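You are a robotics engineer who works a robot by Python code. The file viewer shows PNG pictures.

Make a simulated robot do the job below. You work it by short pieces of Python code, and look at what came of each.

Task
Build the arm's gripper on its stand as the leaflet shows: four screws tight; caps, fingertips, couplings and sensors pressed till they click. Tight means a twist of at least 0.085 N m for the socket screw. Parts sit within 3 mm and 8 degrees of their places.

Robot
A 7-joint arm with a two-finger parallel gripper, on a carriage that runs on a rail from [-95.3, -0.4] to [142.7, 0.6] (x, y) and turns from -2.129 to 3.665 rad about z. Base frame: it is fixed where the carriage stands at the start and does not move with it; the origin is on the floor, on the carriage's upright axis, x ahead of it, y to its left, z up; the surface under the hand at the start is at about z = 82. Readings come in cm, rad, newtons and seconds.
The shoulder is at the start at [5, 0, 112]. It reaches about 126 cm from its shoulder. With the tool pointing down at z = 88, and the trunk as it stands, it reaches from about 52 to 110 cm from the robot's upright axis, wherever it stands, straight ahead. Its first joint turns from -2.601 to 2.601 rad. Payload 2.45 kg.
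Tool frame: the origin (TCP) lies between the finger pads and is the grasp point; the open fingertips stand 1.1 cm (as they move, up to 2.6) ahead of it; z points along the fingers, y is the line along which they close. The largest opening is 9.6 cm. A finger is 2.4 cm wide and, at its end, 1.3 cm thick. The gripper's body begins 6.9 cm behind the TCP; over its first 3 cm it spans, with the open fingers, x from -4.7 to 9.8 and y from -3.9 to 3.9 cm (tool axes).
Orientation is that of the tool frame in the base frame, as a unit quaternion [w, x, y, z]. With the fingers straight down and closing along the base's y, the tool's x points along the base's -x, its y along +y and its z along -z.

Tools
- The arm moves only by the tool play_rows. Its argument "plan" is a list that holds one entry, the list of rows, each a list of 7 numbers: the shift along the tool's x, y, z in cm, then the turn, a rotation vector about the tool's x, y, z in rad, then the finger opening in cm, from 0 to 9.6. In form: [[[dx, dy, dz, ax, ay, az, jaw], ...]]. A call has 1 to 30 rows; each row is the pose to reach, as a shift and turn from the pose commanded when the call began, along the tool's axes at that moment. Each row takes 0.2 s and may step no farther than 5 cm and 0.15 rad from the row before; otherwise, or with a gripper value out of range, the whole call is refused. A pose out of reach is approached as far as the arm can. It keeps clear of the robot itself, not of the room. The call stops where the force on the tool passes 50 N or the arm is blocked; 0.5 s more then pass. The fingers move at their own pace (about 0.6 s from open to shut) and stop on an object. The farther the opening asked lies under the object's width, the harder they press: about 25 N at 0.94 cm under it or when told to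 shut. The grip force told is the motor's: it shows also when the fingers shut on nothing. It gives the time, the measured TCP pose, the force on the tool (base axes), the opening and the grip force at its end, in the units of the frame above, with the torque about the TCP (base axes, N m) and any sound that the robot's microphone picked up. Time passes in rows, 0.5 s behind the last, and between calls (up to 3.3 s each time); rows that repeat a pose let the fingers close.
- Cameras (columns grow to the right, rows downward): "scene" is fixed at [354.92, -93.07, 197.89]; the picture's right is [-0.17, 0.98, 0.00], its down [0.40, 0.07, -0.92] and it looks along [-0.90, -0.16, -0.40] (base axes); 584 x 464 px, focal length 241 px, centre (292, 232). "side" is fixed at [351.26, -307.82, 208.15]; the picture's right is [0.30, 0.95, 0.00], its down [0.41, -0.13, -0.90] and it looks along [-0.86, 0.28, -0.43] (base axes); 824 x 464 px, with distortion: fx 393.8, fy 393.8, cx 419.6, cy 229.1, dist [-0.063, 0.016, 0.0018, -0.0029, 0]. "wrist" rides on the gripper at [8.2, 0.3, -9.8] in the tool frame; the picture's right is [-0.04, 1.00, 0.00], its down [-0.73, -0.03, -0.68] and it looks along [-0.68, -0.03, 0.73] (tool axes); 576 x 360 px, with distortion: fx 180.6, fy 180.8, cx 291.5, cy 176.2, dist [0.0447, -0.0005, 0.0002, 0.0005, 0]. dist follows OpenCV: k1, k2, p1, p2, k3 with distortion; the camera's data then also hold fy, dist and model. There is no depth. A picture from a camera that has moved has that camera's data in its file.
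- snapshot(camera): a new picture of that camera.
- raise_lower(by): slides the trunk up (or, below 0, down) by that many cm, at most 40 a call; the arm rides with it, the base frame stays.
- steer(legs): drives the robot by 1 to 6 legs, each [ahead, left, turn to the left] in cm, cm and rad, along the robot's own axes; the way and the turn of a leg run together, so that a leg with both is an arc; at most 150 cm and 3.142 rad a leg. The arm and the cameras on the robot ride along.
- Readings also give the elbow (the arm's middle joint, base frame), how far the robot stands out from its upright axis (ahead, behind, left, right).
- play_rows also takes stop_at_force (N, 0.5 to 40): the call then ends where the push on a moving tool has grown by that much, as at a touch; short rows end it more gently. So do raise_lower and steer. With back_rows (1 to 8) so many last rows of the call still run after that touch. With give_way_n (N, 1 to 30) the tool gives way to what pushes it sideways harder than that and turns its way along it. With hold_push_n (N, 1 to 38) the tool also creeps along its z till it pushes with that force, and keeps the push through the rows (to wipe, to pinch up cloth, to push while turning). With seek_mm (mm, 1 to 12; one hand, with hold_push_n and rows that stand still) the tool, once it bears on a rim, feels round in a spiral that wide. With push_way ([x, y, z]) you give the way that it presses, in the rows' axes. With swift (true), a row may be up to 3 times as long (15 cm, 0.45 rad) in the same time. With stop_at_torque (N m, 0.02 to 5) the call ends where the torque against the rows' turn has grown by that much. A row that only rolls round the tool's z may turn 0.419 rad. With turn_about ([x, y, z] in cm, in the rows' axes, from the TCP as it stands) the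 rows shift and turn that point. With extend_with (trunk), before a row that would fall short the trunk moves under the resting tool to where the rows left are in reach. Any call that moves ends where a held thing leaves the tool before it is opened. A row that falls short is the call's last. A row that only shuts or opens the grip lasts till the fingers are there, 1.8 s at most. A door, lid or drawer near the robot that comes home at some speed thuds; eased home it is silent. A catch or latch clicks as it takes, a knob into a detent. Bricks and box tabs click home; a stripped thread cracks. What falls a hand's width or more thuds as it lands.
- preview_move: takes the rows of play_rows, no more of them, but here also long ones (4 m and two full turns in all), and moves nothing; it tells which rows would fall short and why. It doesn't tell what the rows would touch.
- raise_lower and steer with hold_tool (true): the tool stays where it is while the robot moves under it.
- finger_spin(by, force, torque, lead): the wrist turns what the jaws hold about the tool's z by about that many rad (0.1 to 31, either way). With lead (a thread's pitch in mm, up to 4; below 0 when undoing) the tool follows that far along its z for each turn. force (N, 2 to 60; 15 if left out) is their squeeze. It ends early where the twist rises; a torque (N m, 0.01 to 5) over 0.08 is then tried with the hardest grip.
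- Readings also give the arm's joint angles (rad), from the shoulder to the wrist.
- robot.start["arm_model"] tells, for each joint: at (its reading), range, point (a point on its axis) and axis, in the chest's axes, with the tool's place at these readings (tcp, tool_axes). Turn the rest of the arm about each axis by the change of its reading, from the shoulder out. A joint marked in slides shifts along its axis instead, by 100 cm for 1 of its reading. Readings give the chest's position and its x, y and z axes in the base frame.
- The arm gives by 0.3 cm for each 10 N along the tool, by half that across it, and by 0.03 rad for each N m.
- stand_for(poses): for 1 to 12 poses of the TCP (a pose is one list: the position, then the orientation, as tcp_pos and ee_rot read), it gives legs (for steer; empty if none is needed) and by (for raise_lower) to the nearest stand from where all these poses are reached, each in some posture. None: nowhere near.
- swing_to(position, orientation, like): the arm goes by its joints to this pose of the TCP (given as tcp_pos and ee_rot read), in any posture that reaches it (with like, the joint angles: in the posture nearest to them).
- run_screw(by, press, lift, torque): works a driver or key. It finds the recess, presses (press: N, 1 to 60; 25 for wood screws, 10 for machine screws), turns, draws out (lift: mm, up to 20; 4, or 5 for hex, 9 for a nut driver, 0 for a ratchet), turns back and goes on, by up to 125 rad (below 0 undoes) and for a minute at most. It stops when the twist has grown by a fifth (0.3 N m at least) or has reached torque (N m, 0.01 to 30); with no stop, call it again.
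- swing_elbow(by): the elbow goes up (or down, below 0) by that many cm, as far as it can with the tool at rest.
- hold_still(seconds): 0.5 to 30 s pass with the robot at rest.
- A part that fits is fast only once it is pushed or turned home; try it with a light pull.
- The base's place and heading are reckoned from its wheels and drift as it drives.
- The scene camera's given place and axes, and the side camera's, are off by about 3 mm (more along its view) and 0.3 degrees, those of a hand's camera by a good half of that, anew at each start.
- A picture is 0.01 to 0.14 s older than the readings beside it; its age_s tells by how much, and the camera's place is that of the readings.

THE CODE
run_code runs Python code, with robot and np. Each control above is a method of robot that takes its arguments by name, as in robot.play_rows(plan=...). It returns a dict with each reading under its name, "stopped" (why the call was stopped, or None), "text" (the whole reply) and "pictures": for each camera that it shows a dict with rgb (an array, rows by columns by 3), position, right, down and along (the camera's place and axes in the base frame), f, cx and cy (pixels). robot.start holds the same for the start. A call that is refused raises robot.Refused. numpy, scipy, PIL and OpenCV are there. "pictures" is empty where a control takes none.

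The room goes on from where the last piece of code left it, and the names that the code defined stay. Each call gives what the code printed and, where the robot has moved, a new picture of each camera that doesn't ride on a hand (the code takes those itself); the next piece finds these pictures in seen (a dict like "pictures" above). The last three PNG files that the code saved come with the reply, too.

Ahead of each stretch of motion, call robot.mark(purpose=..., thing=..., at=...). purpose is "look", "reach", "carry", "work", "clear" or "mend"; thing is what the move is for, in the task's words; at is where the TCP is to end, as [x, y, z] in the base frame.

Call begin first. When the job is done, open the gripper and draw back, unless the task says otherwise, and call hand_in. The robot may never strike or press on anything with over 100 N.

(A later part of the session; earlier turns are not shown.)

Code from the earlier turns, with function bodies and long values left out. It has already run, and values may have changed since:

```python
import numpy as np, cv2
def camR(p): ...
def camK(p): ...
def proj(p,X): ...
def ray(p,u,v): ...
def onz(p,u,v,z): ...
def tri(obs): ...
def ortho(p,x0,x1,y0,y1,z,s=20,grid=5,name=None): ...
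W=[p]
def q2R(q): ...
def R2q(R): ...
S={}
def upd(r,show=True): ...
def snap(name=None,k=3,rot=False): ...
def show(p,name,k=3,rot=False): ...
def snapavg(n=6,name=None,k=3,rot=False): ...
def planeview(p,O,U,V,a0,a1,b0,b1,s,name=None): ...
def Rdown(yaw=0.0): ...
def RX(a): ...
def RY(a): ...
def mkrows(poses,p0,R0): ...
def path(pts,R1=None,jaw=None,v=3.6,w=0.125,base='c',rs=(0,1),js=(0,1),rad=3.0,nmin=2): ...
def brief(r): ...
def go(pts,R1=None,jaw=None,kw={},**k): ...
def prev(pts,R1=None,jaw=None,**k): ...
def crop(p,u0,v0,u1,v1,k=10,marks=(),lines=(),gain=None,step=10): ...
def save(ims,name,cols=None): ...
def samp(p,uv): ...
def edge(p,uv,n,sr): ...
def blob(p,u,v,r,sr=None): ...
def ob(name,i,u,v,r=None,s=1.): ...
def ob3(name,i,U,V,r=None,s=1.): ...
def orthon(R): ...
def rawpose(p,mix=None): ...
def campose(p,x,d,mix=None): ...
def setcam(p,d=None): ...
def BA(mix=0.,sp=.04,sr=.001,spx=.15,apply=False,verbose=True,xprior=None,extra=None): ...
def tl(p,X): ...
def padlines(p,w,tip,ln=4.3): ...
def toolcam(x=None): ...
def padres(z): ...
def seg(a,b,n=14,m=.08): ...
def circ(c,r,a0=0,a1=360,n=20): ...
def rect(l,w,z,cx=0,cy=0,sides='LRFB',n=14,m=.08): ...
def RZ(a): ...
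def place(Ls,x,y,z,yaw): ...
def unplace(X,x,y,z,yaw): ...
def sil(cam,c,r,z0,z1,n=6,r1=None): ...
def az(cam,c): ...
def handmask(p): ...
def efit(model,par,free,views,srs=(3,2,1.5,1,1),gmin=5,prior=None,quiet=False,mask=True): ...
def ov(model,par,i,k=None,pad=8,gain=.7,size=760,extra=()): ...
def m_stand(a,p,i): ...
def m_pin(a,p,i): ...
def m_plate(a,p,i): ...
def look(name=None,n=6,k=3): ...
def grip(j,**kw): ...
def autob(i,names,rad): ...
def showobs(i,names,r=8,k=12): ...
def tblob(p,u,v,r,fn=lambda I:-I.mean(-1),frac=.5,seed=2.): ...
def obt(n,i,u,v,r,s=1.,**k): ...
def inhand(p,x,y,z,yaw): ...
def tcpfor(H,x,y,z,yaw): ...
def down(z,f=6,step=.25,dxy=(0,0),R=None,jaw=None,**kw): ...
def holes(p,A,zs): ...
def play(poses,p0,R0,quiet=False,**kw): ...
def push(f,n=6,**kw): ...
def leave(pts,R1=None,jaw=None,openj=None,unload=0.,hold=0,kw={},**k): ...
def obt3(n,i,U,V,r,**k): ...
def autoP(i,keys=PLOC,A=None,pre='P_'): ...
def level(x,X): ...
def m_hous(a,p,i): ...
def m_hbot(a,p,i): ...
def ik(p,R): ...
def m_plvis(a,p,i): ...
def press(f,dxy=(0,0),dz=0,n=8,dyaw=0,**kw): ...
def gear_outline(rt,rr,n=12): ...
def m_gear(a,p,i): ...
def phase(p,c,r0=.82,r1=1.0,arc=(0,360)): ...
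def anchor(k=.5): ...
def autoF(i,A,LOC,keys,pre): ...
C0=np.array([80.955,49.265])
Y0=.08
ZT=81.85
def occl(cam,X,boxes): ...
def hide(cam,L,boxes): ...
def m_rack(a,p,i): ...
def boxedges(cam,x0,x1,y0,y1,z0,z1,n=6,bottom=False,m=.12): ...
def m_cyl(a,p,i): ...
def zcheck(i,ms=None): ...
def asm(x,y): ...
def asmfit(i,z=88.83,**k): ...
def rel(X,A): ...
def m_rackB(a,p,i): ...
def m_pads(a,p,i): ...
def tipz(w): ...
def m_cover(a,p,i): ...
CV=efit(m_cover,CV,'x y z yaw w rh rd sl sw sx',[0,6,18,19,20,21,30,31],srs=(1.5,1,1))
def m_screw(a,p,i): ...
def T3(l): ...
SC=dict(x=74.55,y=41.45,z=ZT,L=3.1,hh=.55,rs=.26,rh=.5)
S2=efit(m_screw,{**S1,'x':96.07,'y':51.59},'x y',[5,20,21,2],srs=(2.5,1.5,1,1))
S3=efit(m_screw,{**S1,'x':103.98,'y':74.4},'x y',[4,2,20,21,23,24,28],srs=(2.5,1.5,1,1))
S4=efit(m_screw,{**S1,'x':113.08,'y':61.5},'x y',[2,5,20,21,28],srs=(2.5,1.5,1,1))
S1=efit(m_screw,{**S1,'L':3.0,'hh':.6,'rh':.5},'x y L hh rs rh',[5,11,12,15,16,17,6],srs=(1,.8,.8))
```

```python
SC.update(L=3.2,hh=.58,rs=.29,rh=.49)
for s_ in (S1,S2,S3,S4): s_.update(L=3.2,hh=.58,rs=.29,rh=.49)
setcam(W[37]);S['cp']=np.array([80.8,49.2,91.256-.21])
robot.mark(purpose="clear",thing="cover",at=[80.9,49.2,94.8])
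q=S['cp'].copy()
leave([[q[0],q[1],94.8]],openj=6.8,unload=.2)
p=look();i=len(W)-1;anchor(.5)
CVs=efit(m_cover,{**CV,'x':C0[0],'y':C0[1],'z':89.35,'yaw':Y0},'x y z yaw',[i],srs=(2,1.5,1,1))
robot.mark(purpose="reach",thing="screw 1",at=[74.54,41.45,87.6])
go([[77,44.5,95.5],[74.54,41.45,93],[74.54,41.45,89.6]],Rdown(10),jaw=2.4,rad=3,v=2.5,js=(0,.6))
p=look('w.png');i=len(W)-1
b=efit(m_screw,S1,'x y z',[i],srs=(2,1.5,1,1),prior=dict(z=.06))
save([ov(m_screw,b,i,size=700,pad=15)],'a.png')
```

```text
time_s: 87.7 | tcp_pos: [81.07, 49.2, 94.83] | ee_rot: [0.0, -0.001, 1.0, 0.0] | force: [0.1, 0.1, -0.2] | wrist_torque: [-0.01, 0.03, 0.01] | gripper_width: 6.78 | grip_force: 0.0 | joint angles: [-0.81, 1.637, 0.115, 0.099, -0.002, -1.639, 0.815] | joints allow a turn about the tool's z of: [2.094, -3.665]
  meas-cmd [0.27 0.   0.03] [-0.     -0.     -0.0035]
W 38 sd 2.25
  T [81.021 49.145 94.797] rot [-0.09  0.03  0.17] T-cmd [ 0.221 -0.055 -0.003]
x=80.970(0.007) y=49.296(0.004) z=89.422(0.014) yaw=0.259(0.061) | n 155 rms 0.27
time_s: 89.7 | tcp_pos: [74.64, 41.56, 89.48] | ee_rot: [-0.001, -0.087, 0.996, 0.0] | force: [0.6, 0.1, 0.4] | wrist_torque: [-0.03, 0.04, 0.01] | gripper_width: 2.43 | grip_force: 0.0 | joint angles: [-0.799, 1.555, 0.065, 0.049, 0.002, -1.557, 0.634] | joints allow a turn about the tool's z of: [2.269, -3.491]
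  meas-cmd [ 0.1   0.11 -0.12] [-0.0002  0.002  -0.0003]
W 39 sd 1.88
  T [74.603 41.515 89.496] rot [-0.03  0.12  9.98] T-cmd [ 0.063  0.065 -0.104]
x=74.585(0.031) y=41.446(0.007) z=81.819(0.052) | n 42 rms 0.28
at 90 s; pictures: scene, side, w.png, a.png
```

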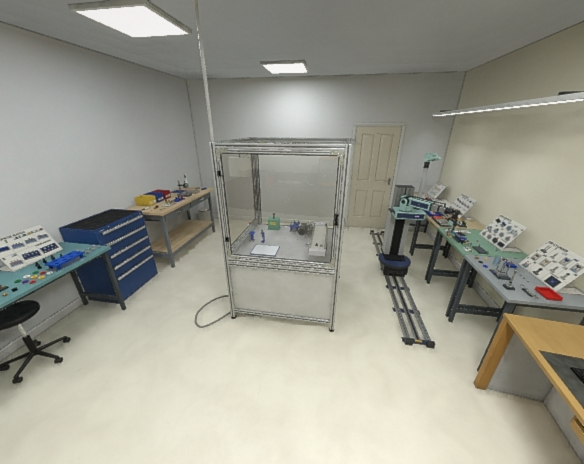

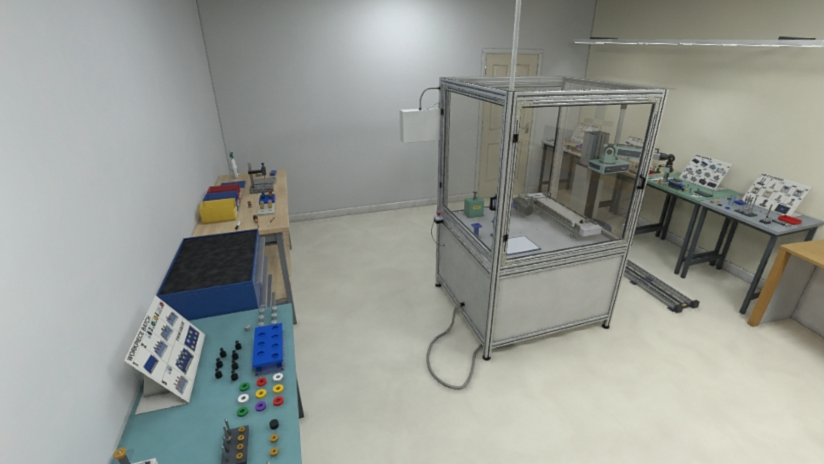

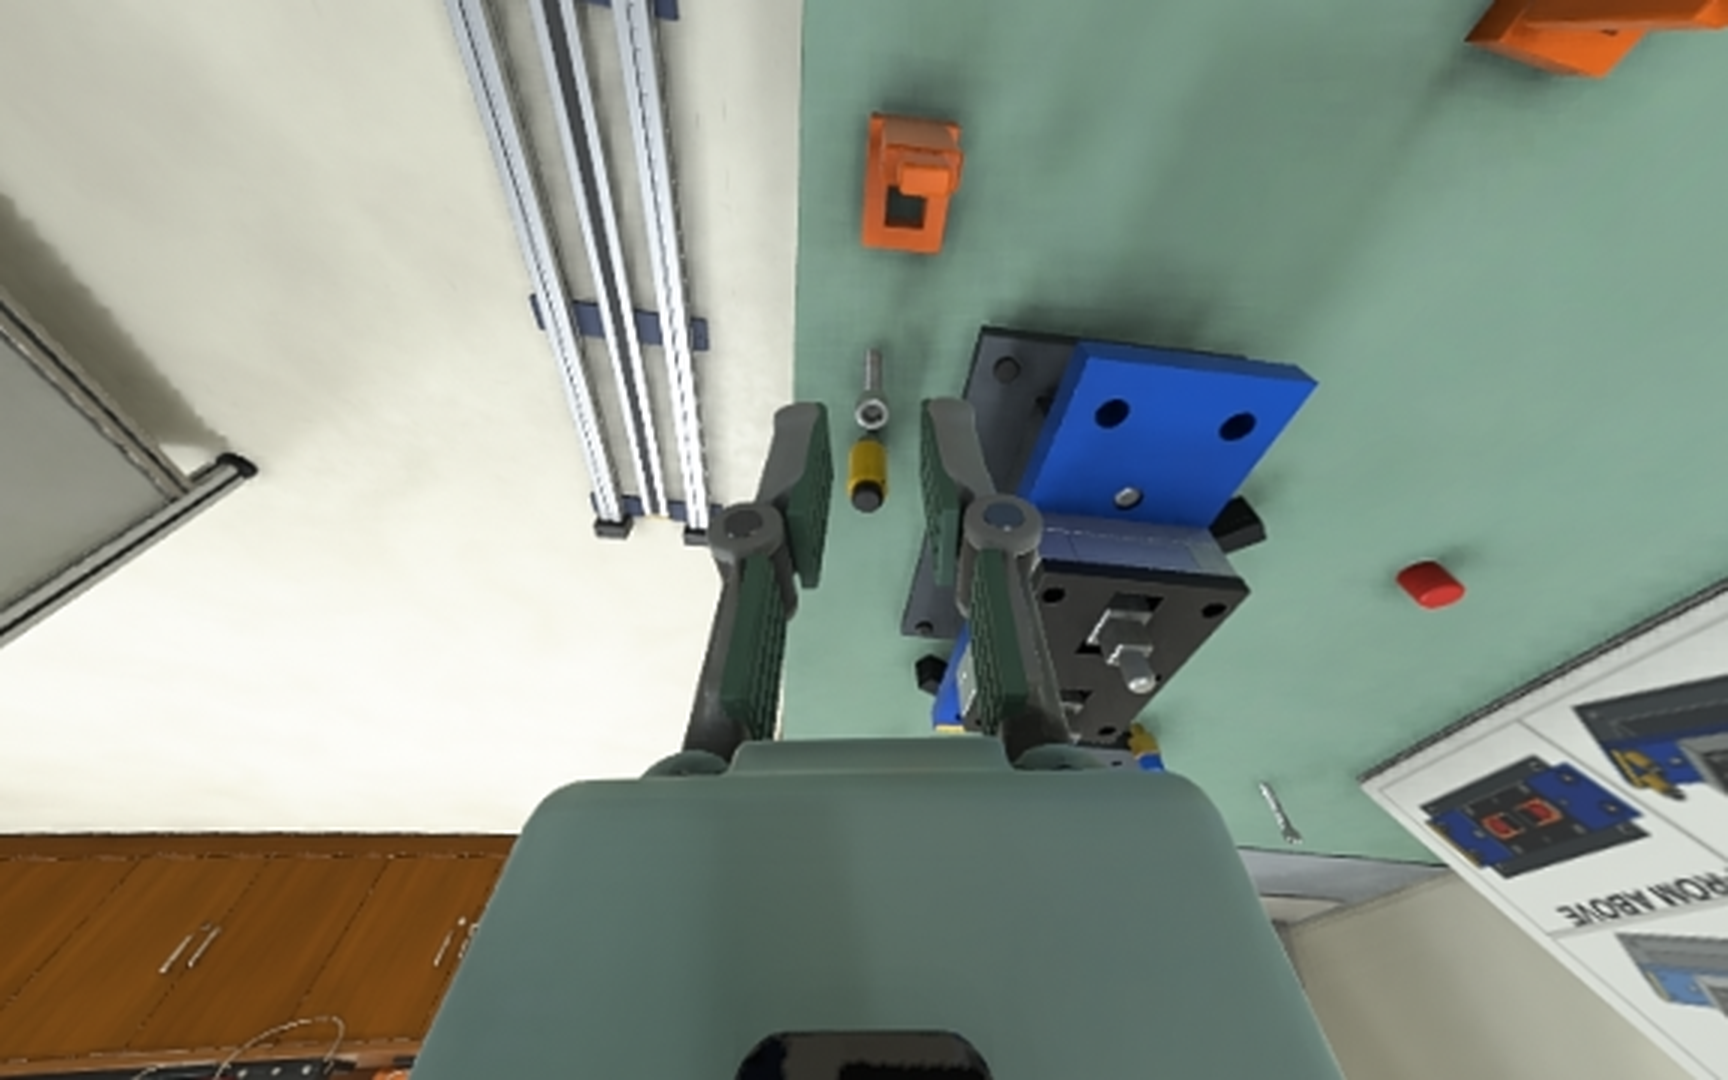

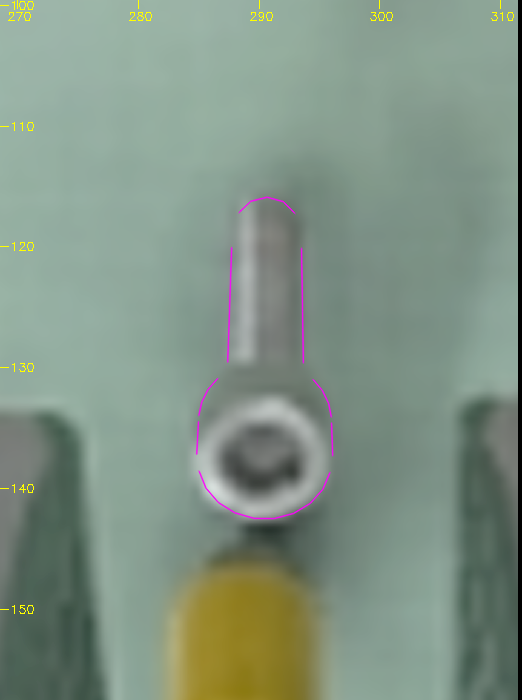

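```python
ZC=89.35;ZP=86.83
STATE=dict(screws=[],fingers=[],plugs=[])
HOLE=dict(FL=(-3.6,-2.33),FR=(3.6,-2.33),BL=(-3.6,2.33),BR=(3.6,2.33))
PLUG=dict(cf=(-8,-1.7),cr=(-8,1.7),yf=(8,-1.7),yr=(8,1.7))
def m_asm(a,p,i):
    cam=unplace(p['position'],a['x'],a['y'],a['z'],a['yaw']);zp=ZP-ZC
    L=[circ([*PLUG[k],zp],.415,n=16)*(np.nan if k in STATE['plugs'] else 1) for k in PLUG]
    L+=[circ([*HOLE[k],0],.315,n=12)*(np.nan if k in STATE['screws'] else 1) for k in HOLE]
    L+=rect(9,5.79,0,n=10)+[seg([sx*5,sy*2.895,zp],[sx*8.8,sy*2.895,zp],10) for sx in(-1,1) for sy in(-1,1)]+[seg([-9.4,-2.9,zp],[-9.4,2.9,zp],8)]
    B=[(-4.5,4.5,-2.9,2.9,zp,0)]+[(sx*2.5-.55,sx*2.5+.55,-.55,.55,0,2.2) for sx in(-1,1)]
    B+=[(HOLE[k][0]-.55,HOLE[k][0]+.55,HOLE[k][1]-.55,HOLE[k][1]+.55,0,.65) for k in STATE['screws']]
    for sx in STATE['fingers']: B+=[(min(sx*.6,sx*3.7),max(sx*.6,sx*3.7),-1.2,1.2,0,2.6),(min(sx*.4,sx*1.7),max(sx*.4,sx*1.7),-1,1,0,7.5)]
    B+=[(PLUG[k][0]-.8,PLUG[k][0]+.8,PLUG[k][1]-.8,PLUG[k][1]+.8,zp,zp+3) for k in STATE['plugs']]
    return place(hide(cam,L,B),a['x'],a['y'],a['z'],a['yaw'])
def reg(i=None,quiet=False):
    i=len(W)-1 if i is None else i;p=W[i]
    A=efit(m_asm,dict(x=C0[0],y=C0[1],z=ZC,yaw=Y0),'x y z yaw',[i],srs=(2.5,1.5,1,1),prior=dict(x=.1,y=.1,z=.08,yaw=.08),quiet=quiet)
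    d=p['d'].copy();d[:3]+=np.array([C0[0],C0[1],ZC])-[A['x'],A['y'],A['z']];setcam(p,d)
    if i==len(W)-1: S['p']=p['T'].copy()
    return p
reg()
b=efit(m_screw,S1,'x y',[len(W)-1],srs=(2,1.5,1,1))
anchor(.4)
go([[b['x'],b['y'],88.5],[b['x'],b['y'],87.6]],Rdown(10),jaw=1.9,v=1.0,base='m')
p=look();i=len(W)-1;reg()
b2=efit(m_screw,b,'x y',[i],srs=(2,1.5,1,1),mask=False);print('head in tool',p['TR'].T@(np.array([b2['x'],b2['y'],ZT+3.78])-p['T']))
save([ov(m_screw,b2,i,size=700,pad=20),ov(m_asm,dict(x=C0[0],y=C0[1],z=ZC,yaw=Y0),i,size=900)],'a.png')
```

```text
x=80.971(0.008) y=49.225(0.013) z=89.410(0.013) yaw=0.216(0.064) | n 76 rms 0.17
x=74.519(0.009) y=41.475(0.006) | n 42 rms 0.28
time_s: 90.7 | tcp_pos: [74.51, 41.65, 87.75] | ee_rot: [-0.001, -0.087, 0.996, 0.0] | force: [-0.4, 1.0, -0.3] | wrist_torque: [0.04, -0.01, -0.02] | gripper_width: 1.92 | grip_force: 0.1 | joint angles: [-0.801, 1.524, 0.065, 0.049, 0.002, -1.525, 0.634] | joints allow a turn about the tool's z of: [2.269, -3.491]
  meas-cmd [0.02 0.24 0.05] [-0.0006  0.0032 -0.0005]
W 40 sd 1.71
  T [74.507 41.591 87.7  ] rot [-0.02  0.13  9.97] T-cmd [0.014 0.178 0.001]
x=80.974(0.008) y=49.318(0.014) z=89.430(0.011) yaw=0.127(0.065) | n 73 rms 0.19
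x=74.511(0.009) y=41.473(0.005) | n 40 rms 0.24
head in tool [-0.01689922 -0.06731984  1.98962542]
at 91 s; pictures: scene, side, a.png
```

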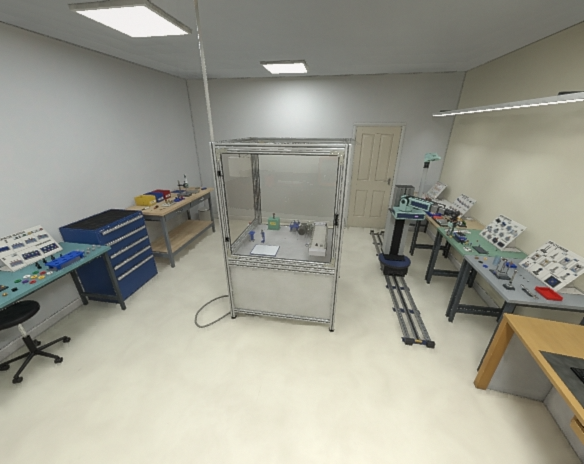

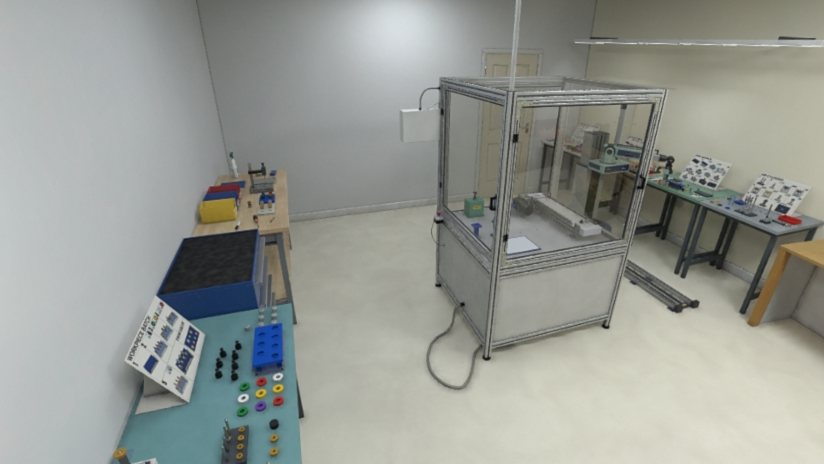

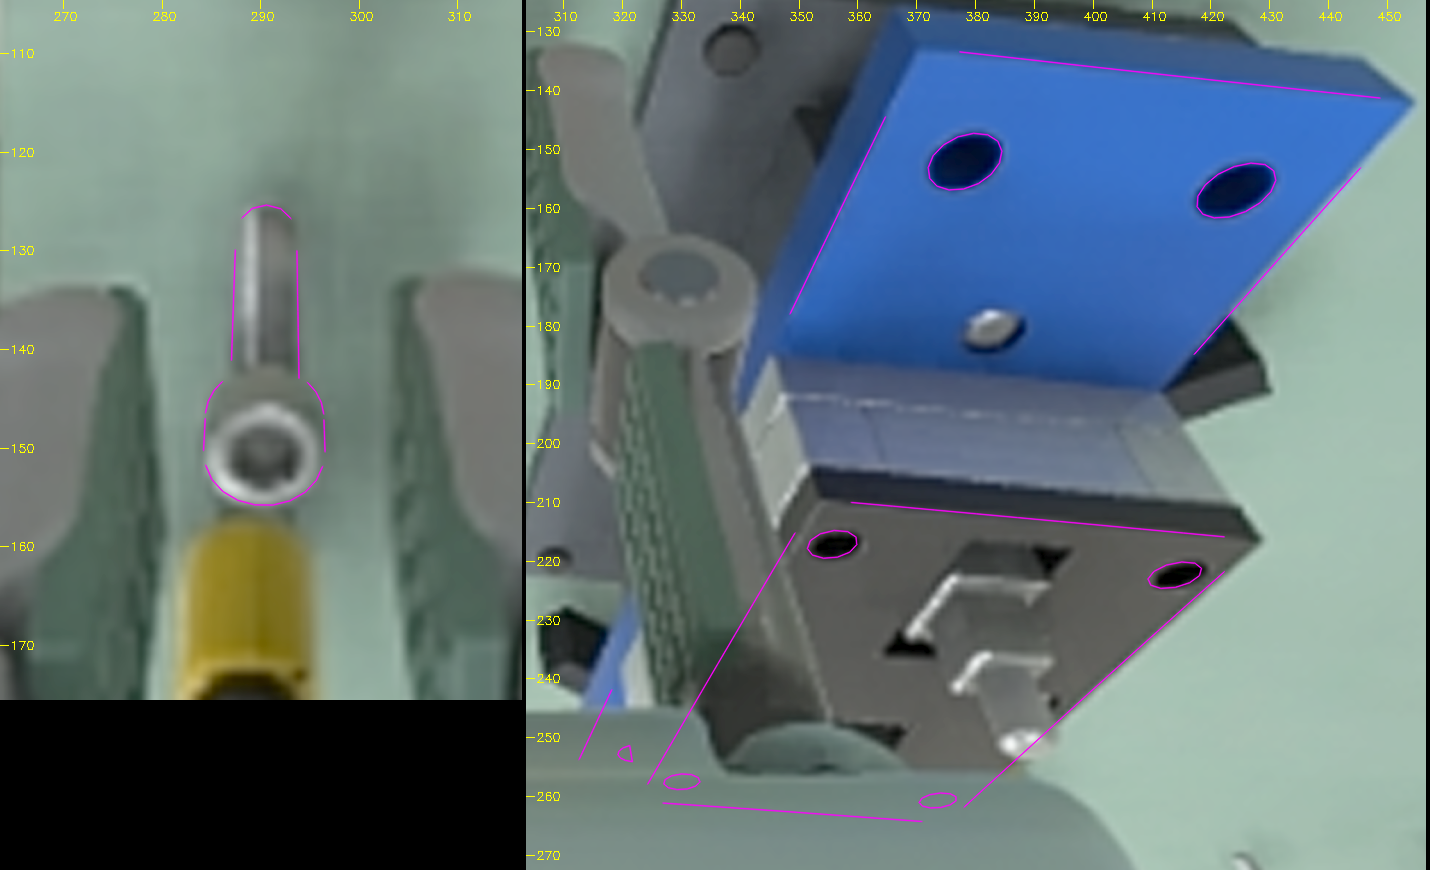

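```python
def m_held(a,p,i):
    # screw in the tool frame: head top at (x,y,zt), tip at (x+ex,y+ey,zt+3.78)
    q=toolcam();cam=np.array(q['position']);F=np.diag([1.,1,-1]);camf=cam*[1,1,-1]
    b={**SC,'x':a['x'],'y':a['y'],'z':-a['zt']-3.78};L=m_screw(b,dict(position=camf),i)
    if a.get('shank'): L=L[:3]+L[5:6]
    out=[]
    for l in L:
        l=l*[1,1,-1];f=(l[:,2]-a['zt']-.3)/3.48;l=l+np.c_[f*a['ex'],f*a['ey'],0*f];out.append(tl(p,l))
    return out
def tipof(a,p): return tl(p,[a['x']+a['ex'],a['y']+a['ey'],a['zt']+3.78])
grip(0.0)
p=look();i=len(W)-1;reg()
HS1=efit(m_held,dict(x=0,y=0,zt=p['T'][2]-ZT-3.78,ex=0,ey=0,shank=1),'x y ex ey',[i],srs=(1.5,1,1),mask=False,prior=dict(y=.02));print(HS1['zt'])
im=ov(m_held,HS1,i,size=700,pad=15)
h=asm(*HOLE['FL']);R=Rdown(103);t=np.array([*h,ZC+.4])-R@[HS1['x']+HS1['ex'],HS1['y']+HS1['ey'],HS1['zt']+3.78];print(t);anchor(.4)
robot.mark(purpose="carry",thing="screw 1",at=[t[0],t[1],92.6])
go([[74.55,41.5,95],[t[0]-.5,t[1]-1,97],t],R,rs=(.25,.95),rad=2.5,w=.148,v=2.5)
p=look('w.png');i=len(W)-1;reg()
HS1b=efit(m_held,HS1,'x y ex ey',[i],srs=(1.5,1,1),mask=False,prior=dict(y=.02,x=.05,ex=.05));print('tip - hole',tipof(HS1b,p)-[*h,ZC],tipof(HS1,p)-[*h,ZC])
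save([im,ov(m_held,HS1b,i,size=800,pad=18,extra=[circ([*h,ZC],.315)])],'a.png')
```

```text
time_s: 91.3 | tcp_pos: [74.51, 41.65, 87.76] | ee_rot: [-0.001, -0.087, 0.996, 0.0] | force: [-0.4, 0.1, 1.1] | mean force: [0.35, 0.03, 0.06] | wrist_torque: [0.01, 0.01, -0.01] | gripper_width: 0.98 | grip_force: 24.7 | joint angles: [-0.801, 1.524, 0.065, 0.049, 0.002, -1.525, 0.634] | joints allow a turn about the tool's z of: [2.269, -3.491]
  meas-cmd [0.02 0.24 0.06] [-0.0006  0.0032 -0.0005]
W 41 sd 4.05
  T [74.507 41.591 87.71 ] rot [-0.02  0.13  9.97] T-cmd [0.014 0.178 0.012]
x=80.978(0.008) y=49.321(0.013) z=89.434(0.011) yaw=0.147(0.065) | n 78 rms 0.20
x=0.127(0.013) y=0.016(0.013) ex=-0.193(0.021) ey=-0.031(0.023) | n 26 rms 0.29
1.9962246089668283
[77.35803117 46.86233138 95.52622461]
time_s: 95.4 | tcp_pos: [77.41, 47.0, 95.71] | ee_rot: [-0.002, 0.783, -0.622, -0.002] | force: [0.6, 1.0, 0.9] | wrist_torque: [0.03, 0.0, 0.01] | gripper_width: 0.98 | grip_force: 25.4 | joint angles: [-0.824, 1.655, 0.093, 0.079, 0.003, -1.651, -0.967] | joints allow a turn about the tool's z of: [3.84, -1.92]
  meas-cmd [0.05 0.14 0.18] [0.0056 0.0006 0.0013]
W 42 sd 2.51
  T [77.472 46.8   95.645] rot [  0.17  -0.27 103.13] T-cmd [ 0.114 -0.062  0.118]
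x=81.033(0.005) y=49.361(0.007) z=89.368(0.011) yaw=0.300(0.033) | n 128 rms 0.23
x=0.182(0.015) y=0.018(0.011) ex=-0.215(0.020) ey=-0.110(0.018) | n 24 rms 0.28
tip - hole [ 0.12034378 -0.1459744   0.50108567] [ 0.03805743 -0.13080071  0.50112236]
at 95 s; pictures: scene, side, w.png, a.png
```

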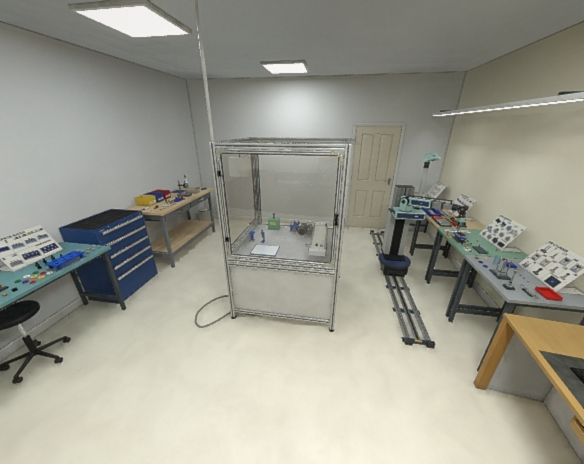

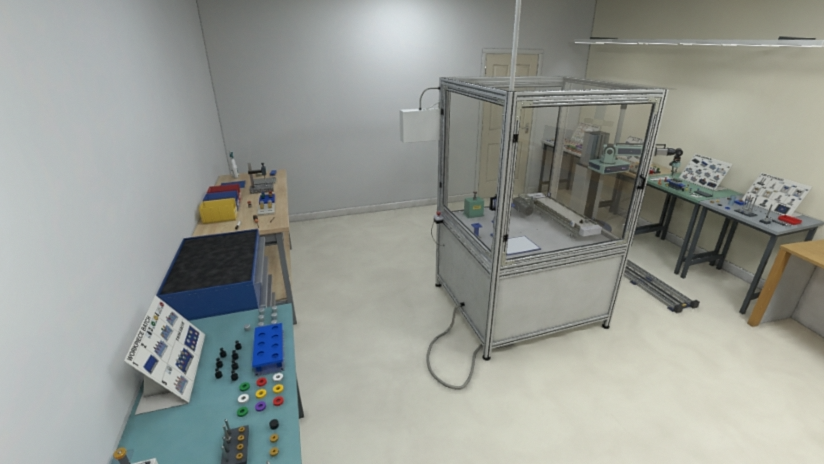

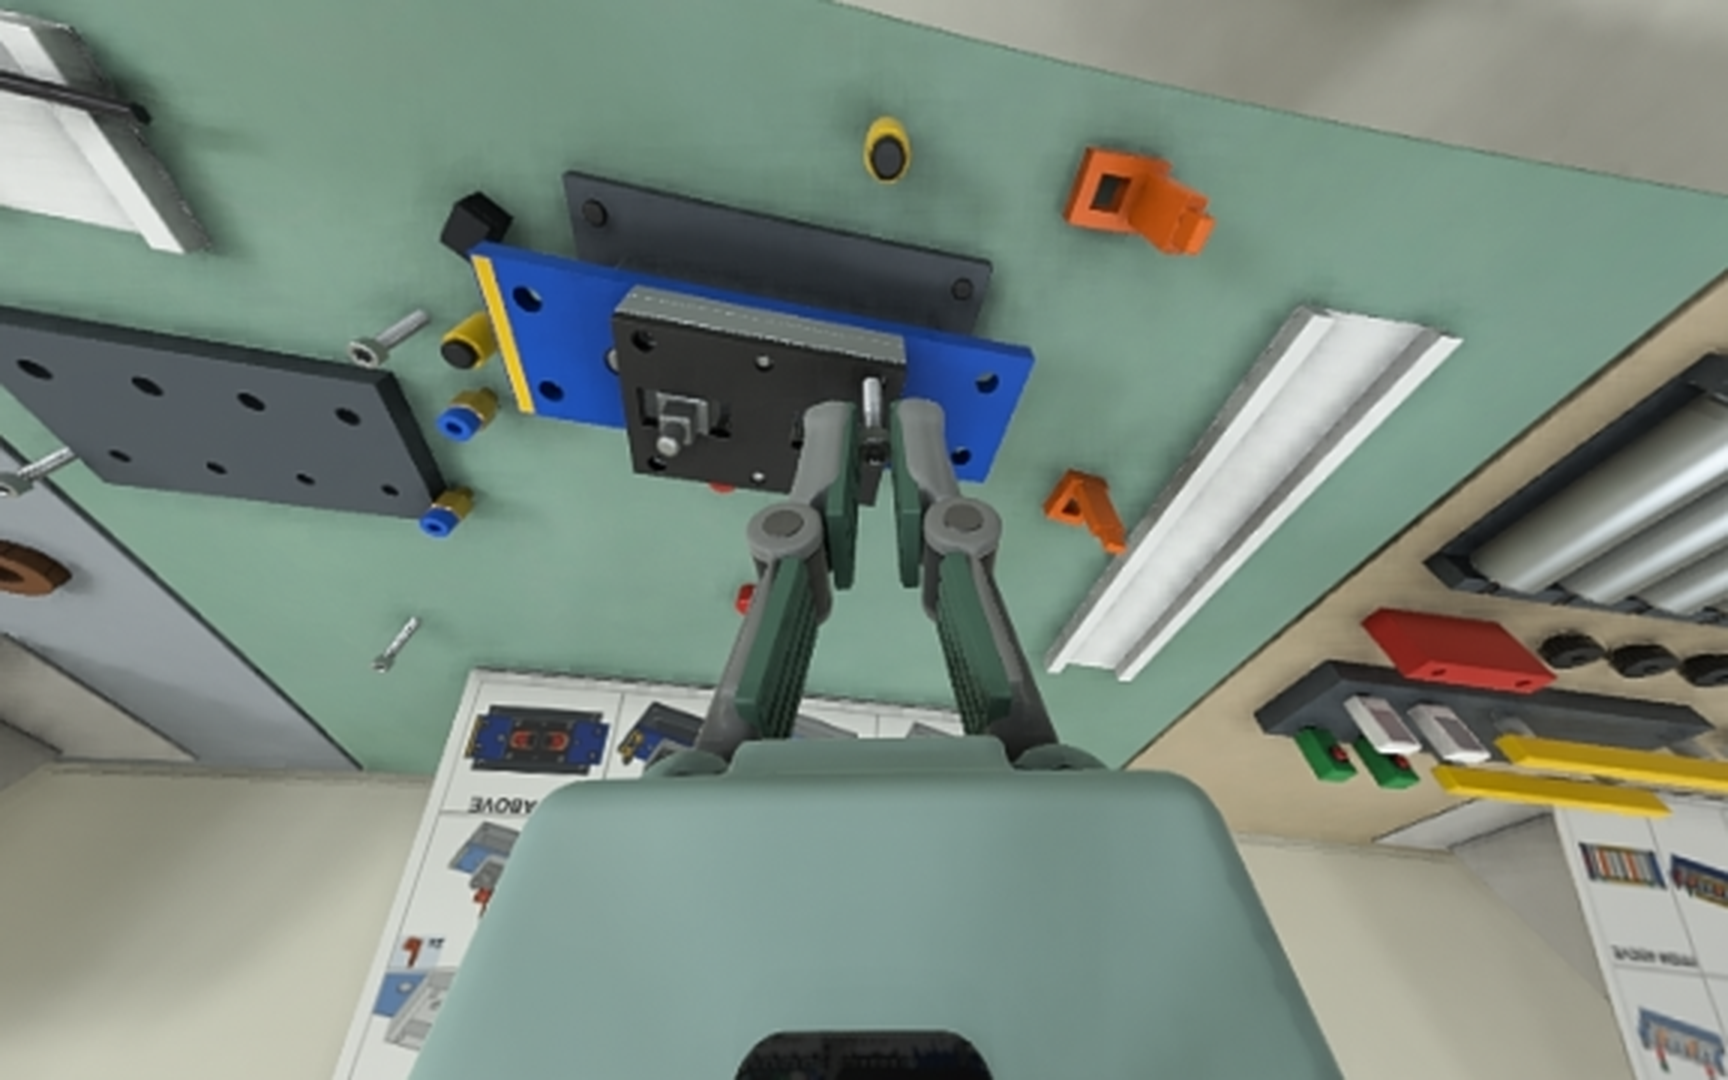

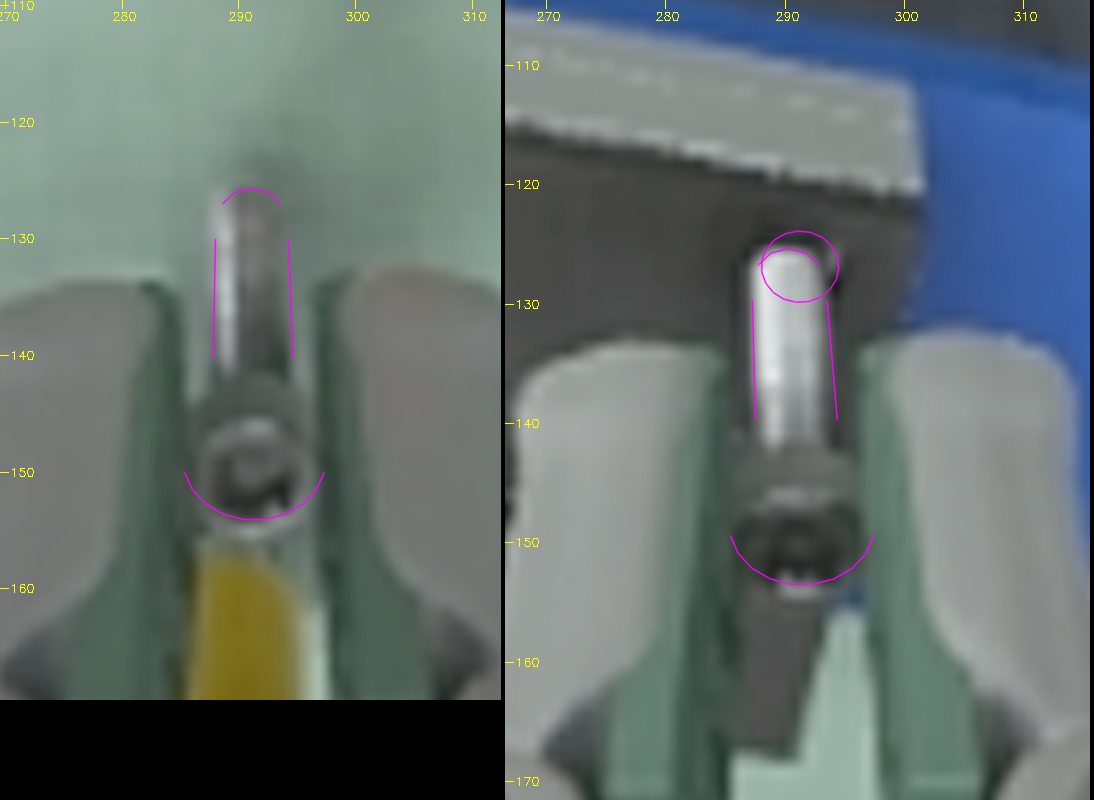

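```python
def press2(f,d1,d2,n,k0=5,k1=9,**kw):
    p0,R0=S['cp'].copy(),S['cR'].copy();d1=np.array([*d1,0]);d2=np.array([*d2,0])
    return play([(p0+d1+d2*np.clip((k-k0)/(k1-k0),0,1),R0,S['jaw']) for k in range(n)],p0,R0,hold_push_n=f,**kw)
r=press2(5,(-.10,.135),(.06,.0),16)
p=look('w.png');i=len(W)-1;STATE['screws']=['FL'];reg()
print('tip - hole',tl(p,[-.03,-.03,5.776])-[*h,ZC])
save([crop(p,265,115,320,175,14,gain=.7,lines=[proj(p,circ([*h,ZC],.315))])],'a.png')
```

```text
time_s: 99.1 | tcp_pos: [77.24, 46.93, 93.18] | ee_rot: [-0.002, 0.783, -0.622, 0.0] | force: [0.2, 0.0, -0.3] | mean force: [-0.43, -0.07, -0.05] | wrist_torque: [0.01, 0.0, 0.0] | gripper_width: 0.98 | grip_force: 24.4 | joint angles: [-0.827, 1.614, 0.093, 0.079, 0.002, -1.611, -0.963] | joints allow a turn about the tool's z of: [3.84, -1.92]
  meas-cmd [-0.08 -0.07  0.15] [ 0.0031 -0.0025  0.0013]
W 43 sd 4.5
  T [77.355 46.954 93.1  ] rot [ -0.05  -0.32 103.09] T-cmd [ 0.036 -0.044  0.07 ]
x=80.985(0.005) y=49.326(0.007) z=89.332(0.010) yaw=0.242(0.032) | n 114 rms 0.23
tip - hole [ 0.00981187  0.01796177 -2.00777215]
at 99 s; pictures: scene, side, w.png, a.png
```

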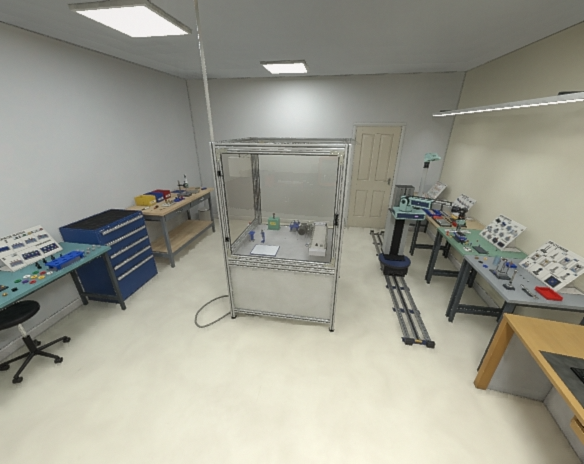

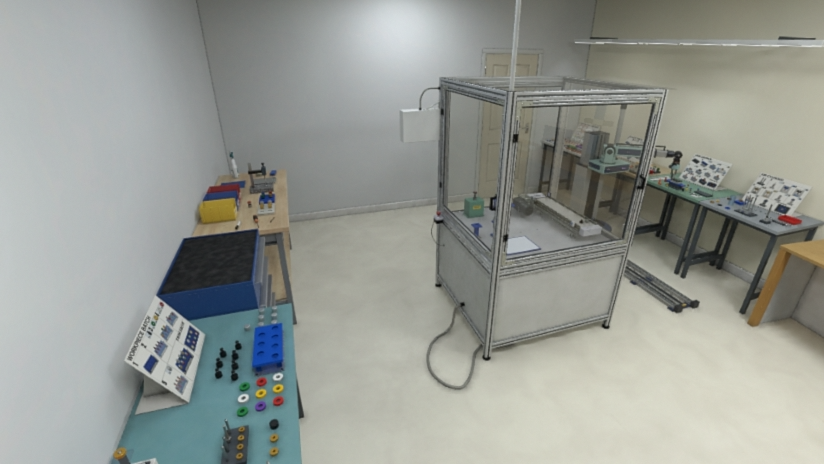

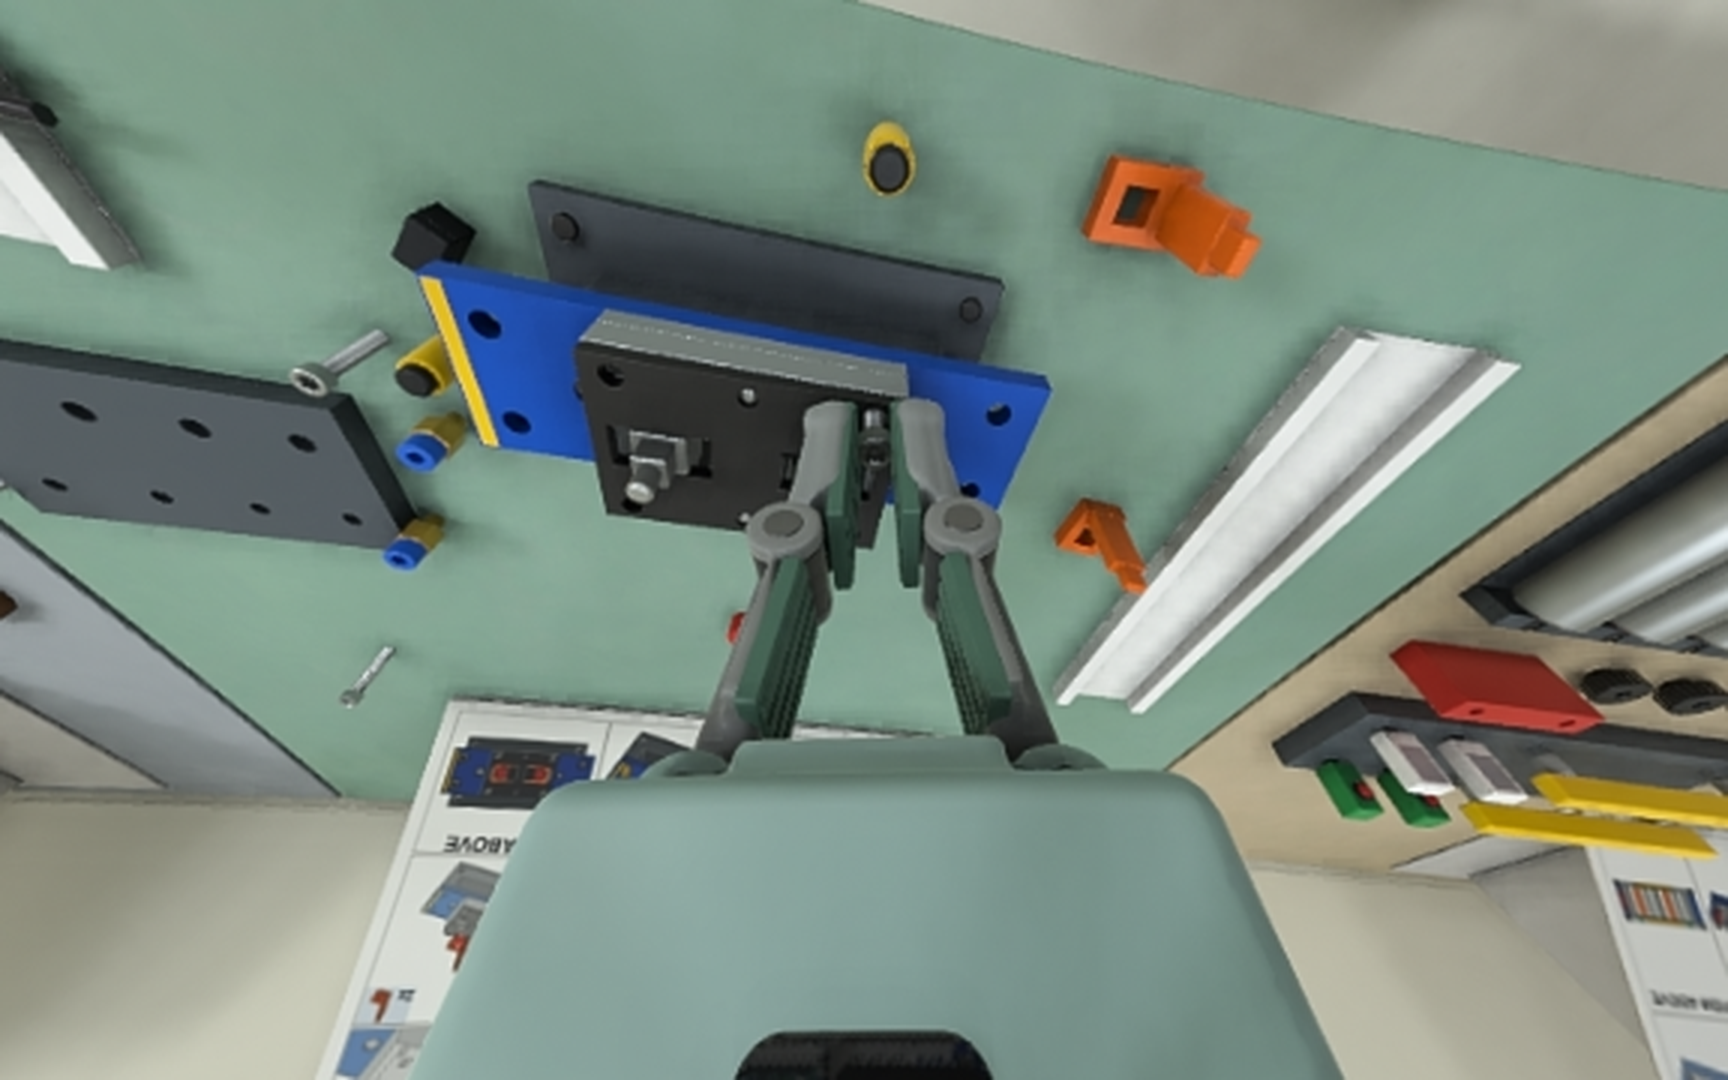

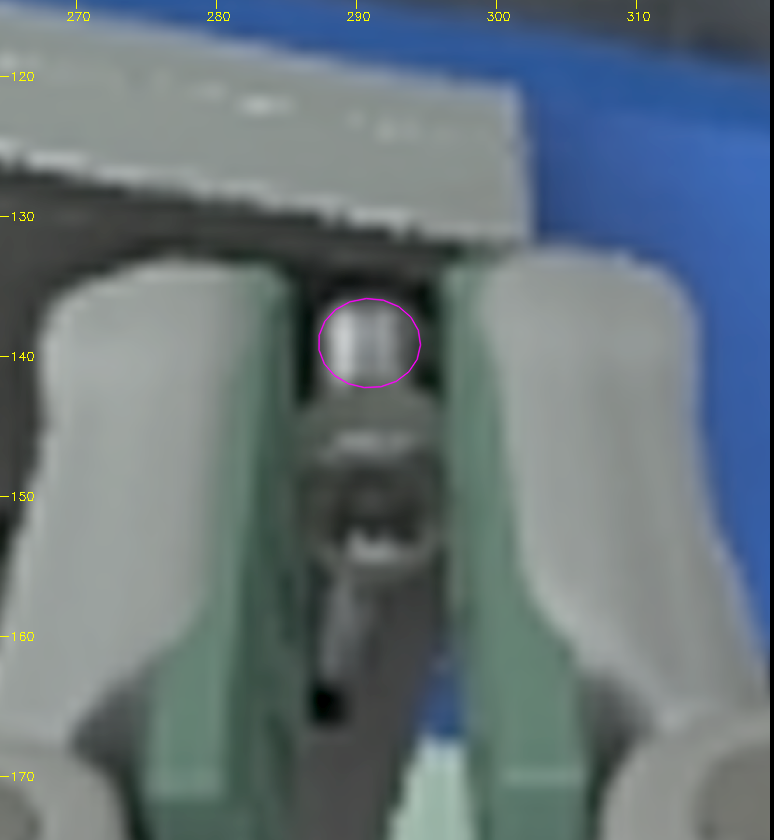

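```python
def turnrows(a0,a1,n,jaw,dz=0):
    return [(S['cp']+[0,0,dz*(k+1)/n],RZ(a0+(a1-a0)*(k+1)/n)@S['cR'],jaw) for k in range(n)]
S['cp'][2]=S['p'][2]
r=press(5,n=6); z1=S['p'][2]
robot.mark(purpose="work",thing="screw 1",at=[77.36,46.93,92.6])
r=play(turnrows(0,-76,5,0.),S['cp'],S['cR'],hold_push_n=4,stop_at_torque=.1)
p=look('w.png');i=len(W)-1;reg()
print('tip - hole',tl(p,[-.03,-.03,5.776])-[*h,ZC])
save([crop(p,255,115,330,175,14,gain=.7,lines=[proj(p,circ([*h,ZC],.315))])],'a.png')
```

```text
time_s: 100.4 | tcp_pos: [77.3, 46.99, 92.61] | ee_rot: [-0.002, 0.783, -0.622, 0.0] | force: [0.7, 0.0, 7.0] | mean force: [0.0, 0.04, 0.7] | wrist_torque: [-0.01, 0.03, -0.01] | gripper_width: 0.98 | grip_force: 24.7 | joint angles: [-0.827, 1.606, 0.093, 0.079, 0.002, -1.6, -0.965] | joints allow a turn about the tool's z of: [3.84, -1.92]
  meas-cmd [-0.02 -0.01  0.15] [ 0.0031 -0.0025  0.0013]
time_s: 102.1 | tcp_pos: [77.29, 47.0, 92.58] | ee_rot: [0.002, -0.236, 0.972, 0.002] | force: [-0.3, -0.5, 4.7] | wrist_torque: [0.0, 0.01, 0.0] | gripper_width: 0.98 | grip_force: 24.8 | joint angles: [-0.829, 1.606, 0.093, 0.079, -0.002, -1.602, 0.36] | joints allow a turn about the tool's z of: [2.618, -3.316]
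  meas-cmd [-0.03  0.    0.12] [ 0.0048 -0.003   0.0051]
W 44 sd 2.36
  T [77.333 46.984 92.588] rot [ 0.09 -0.25 27.29] T-cmd [ 0.015 -0.013  0.128]
x=80.971(0.006) y=49.336(0.010) z=89.434(0.017) yaw=0.055(0.059) | n 68 rms 0.20
tip - hole [ 0.02138003 -0.01511776 -2.62196467]
at 102 s; pictures: scene, side, w.png, a.png
```

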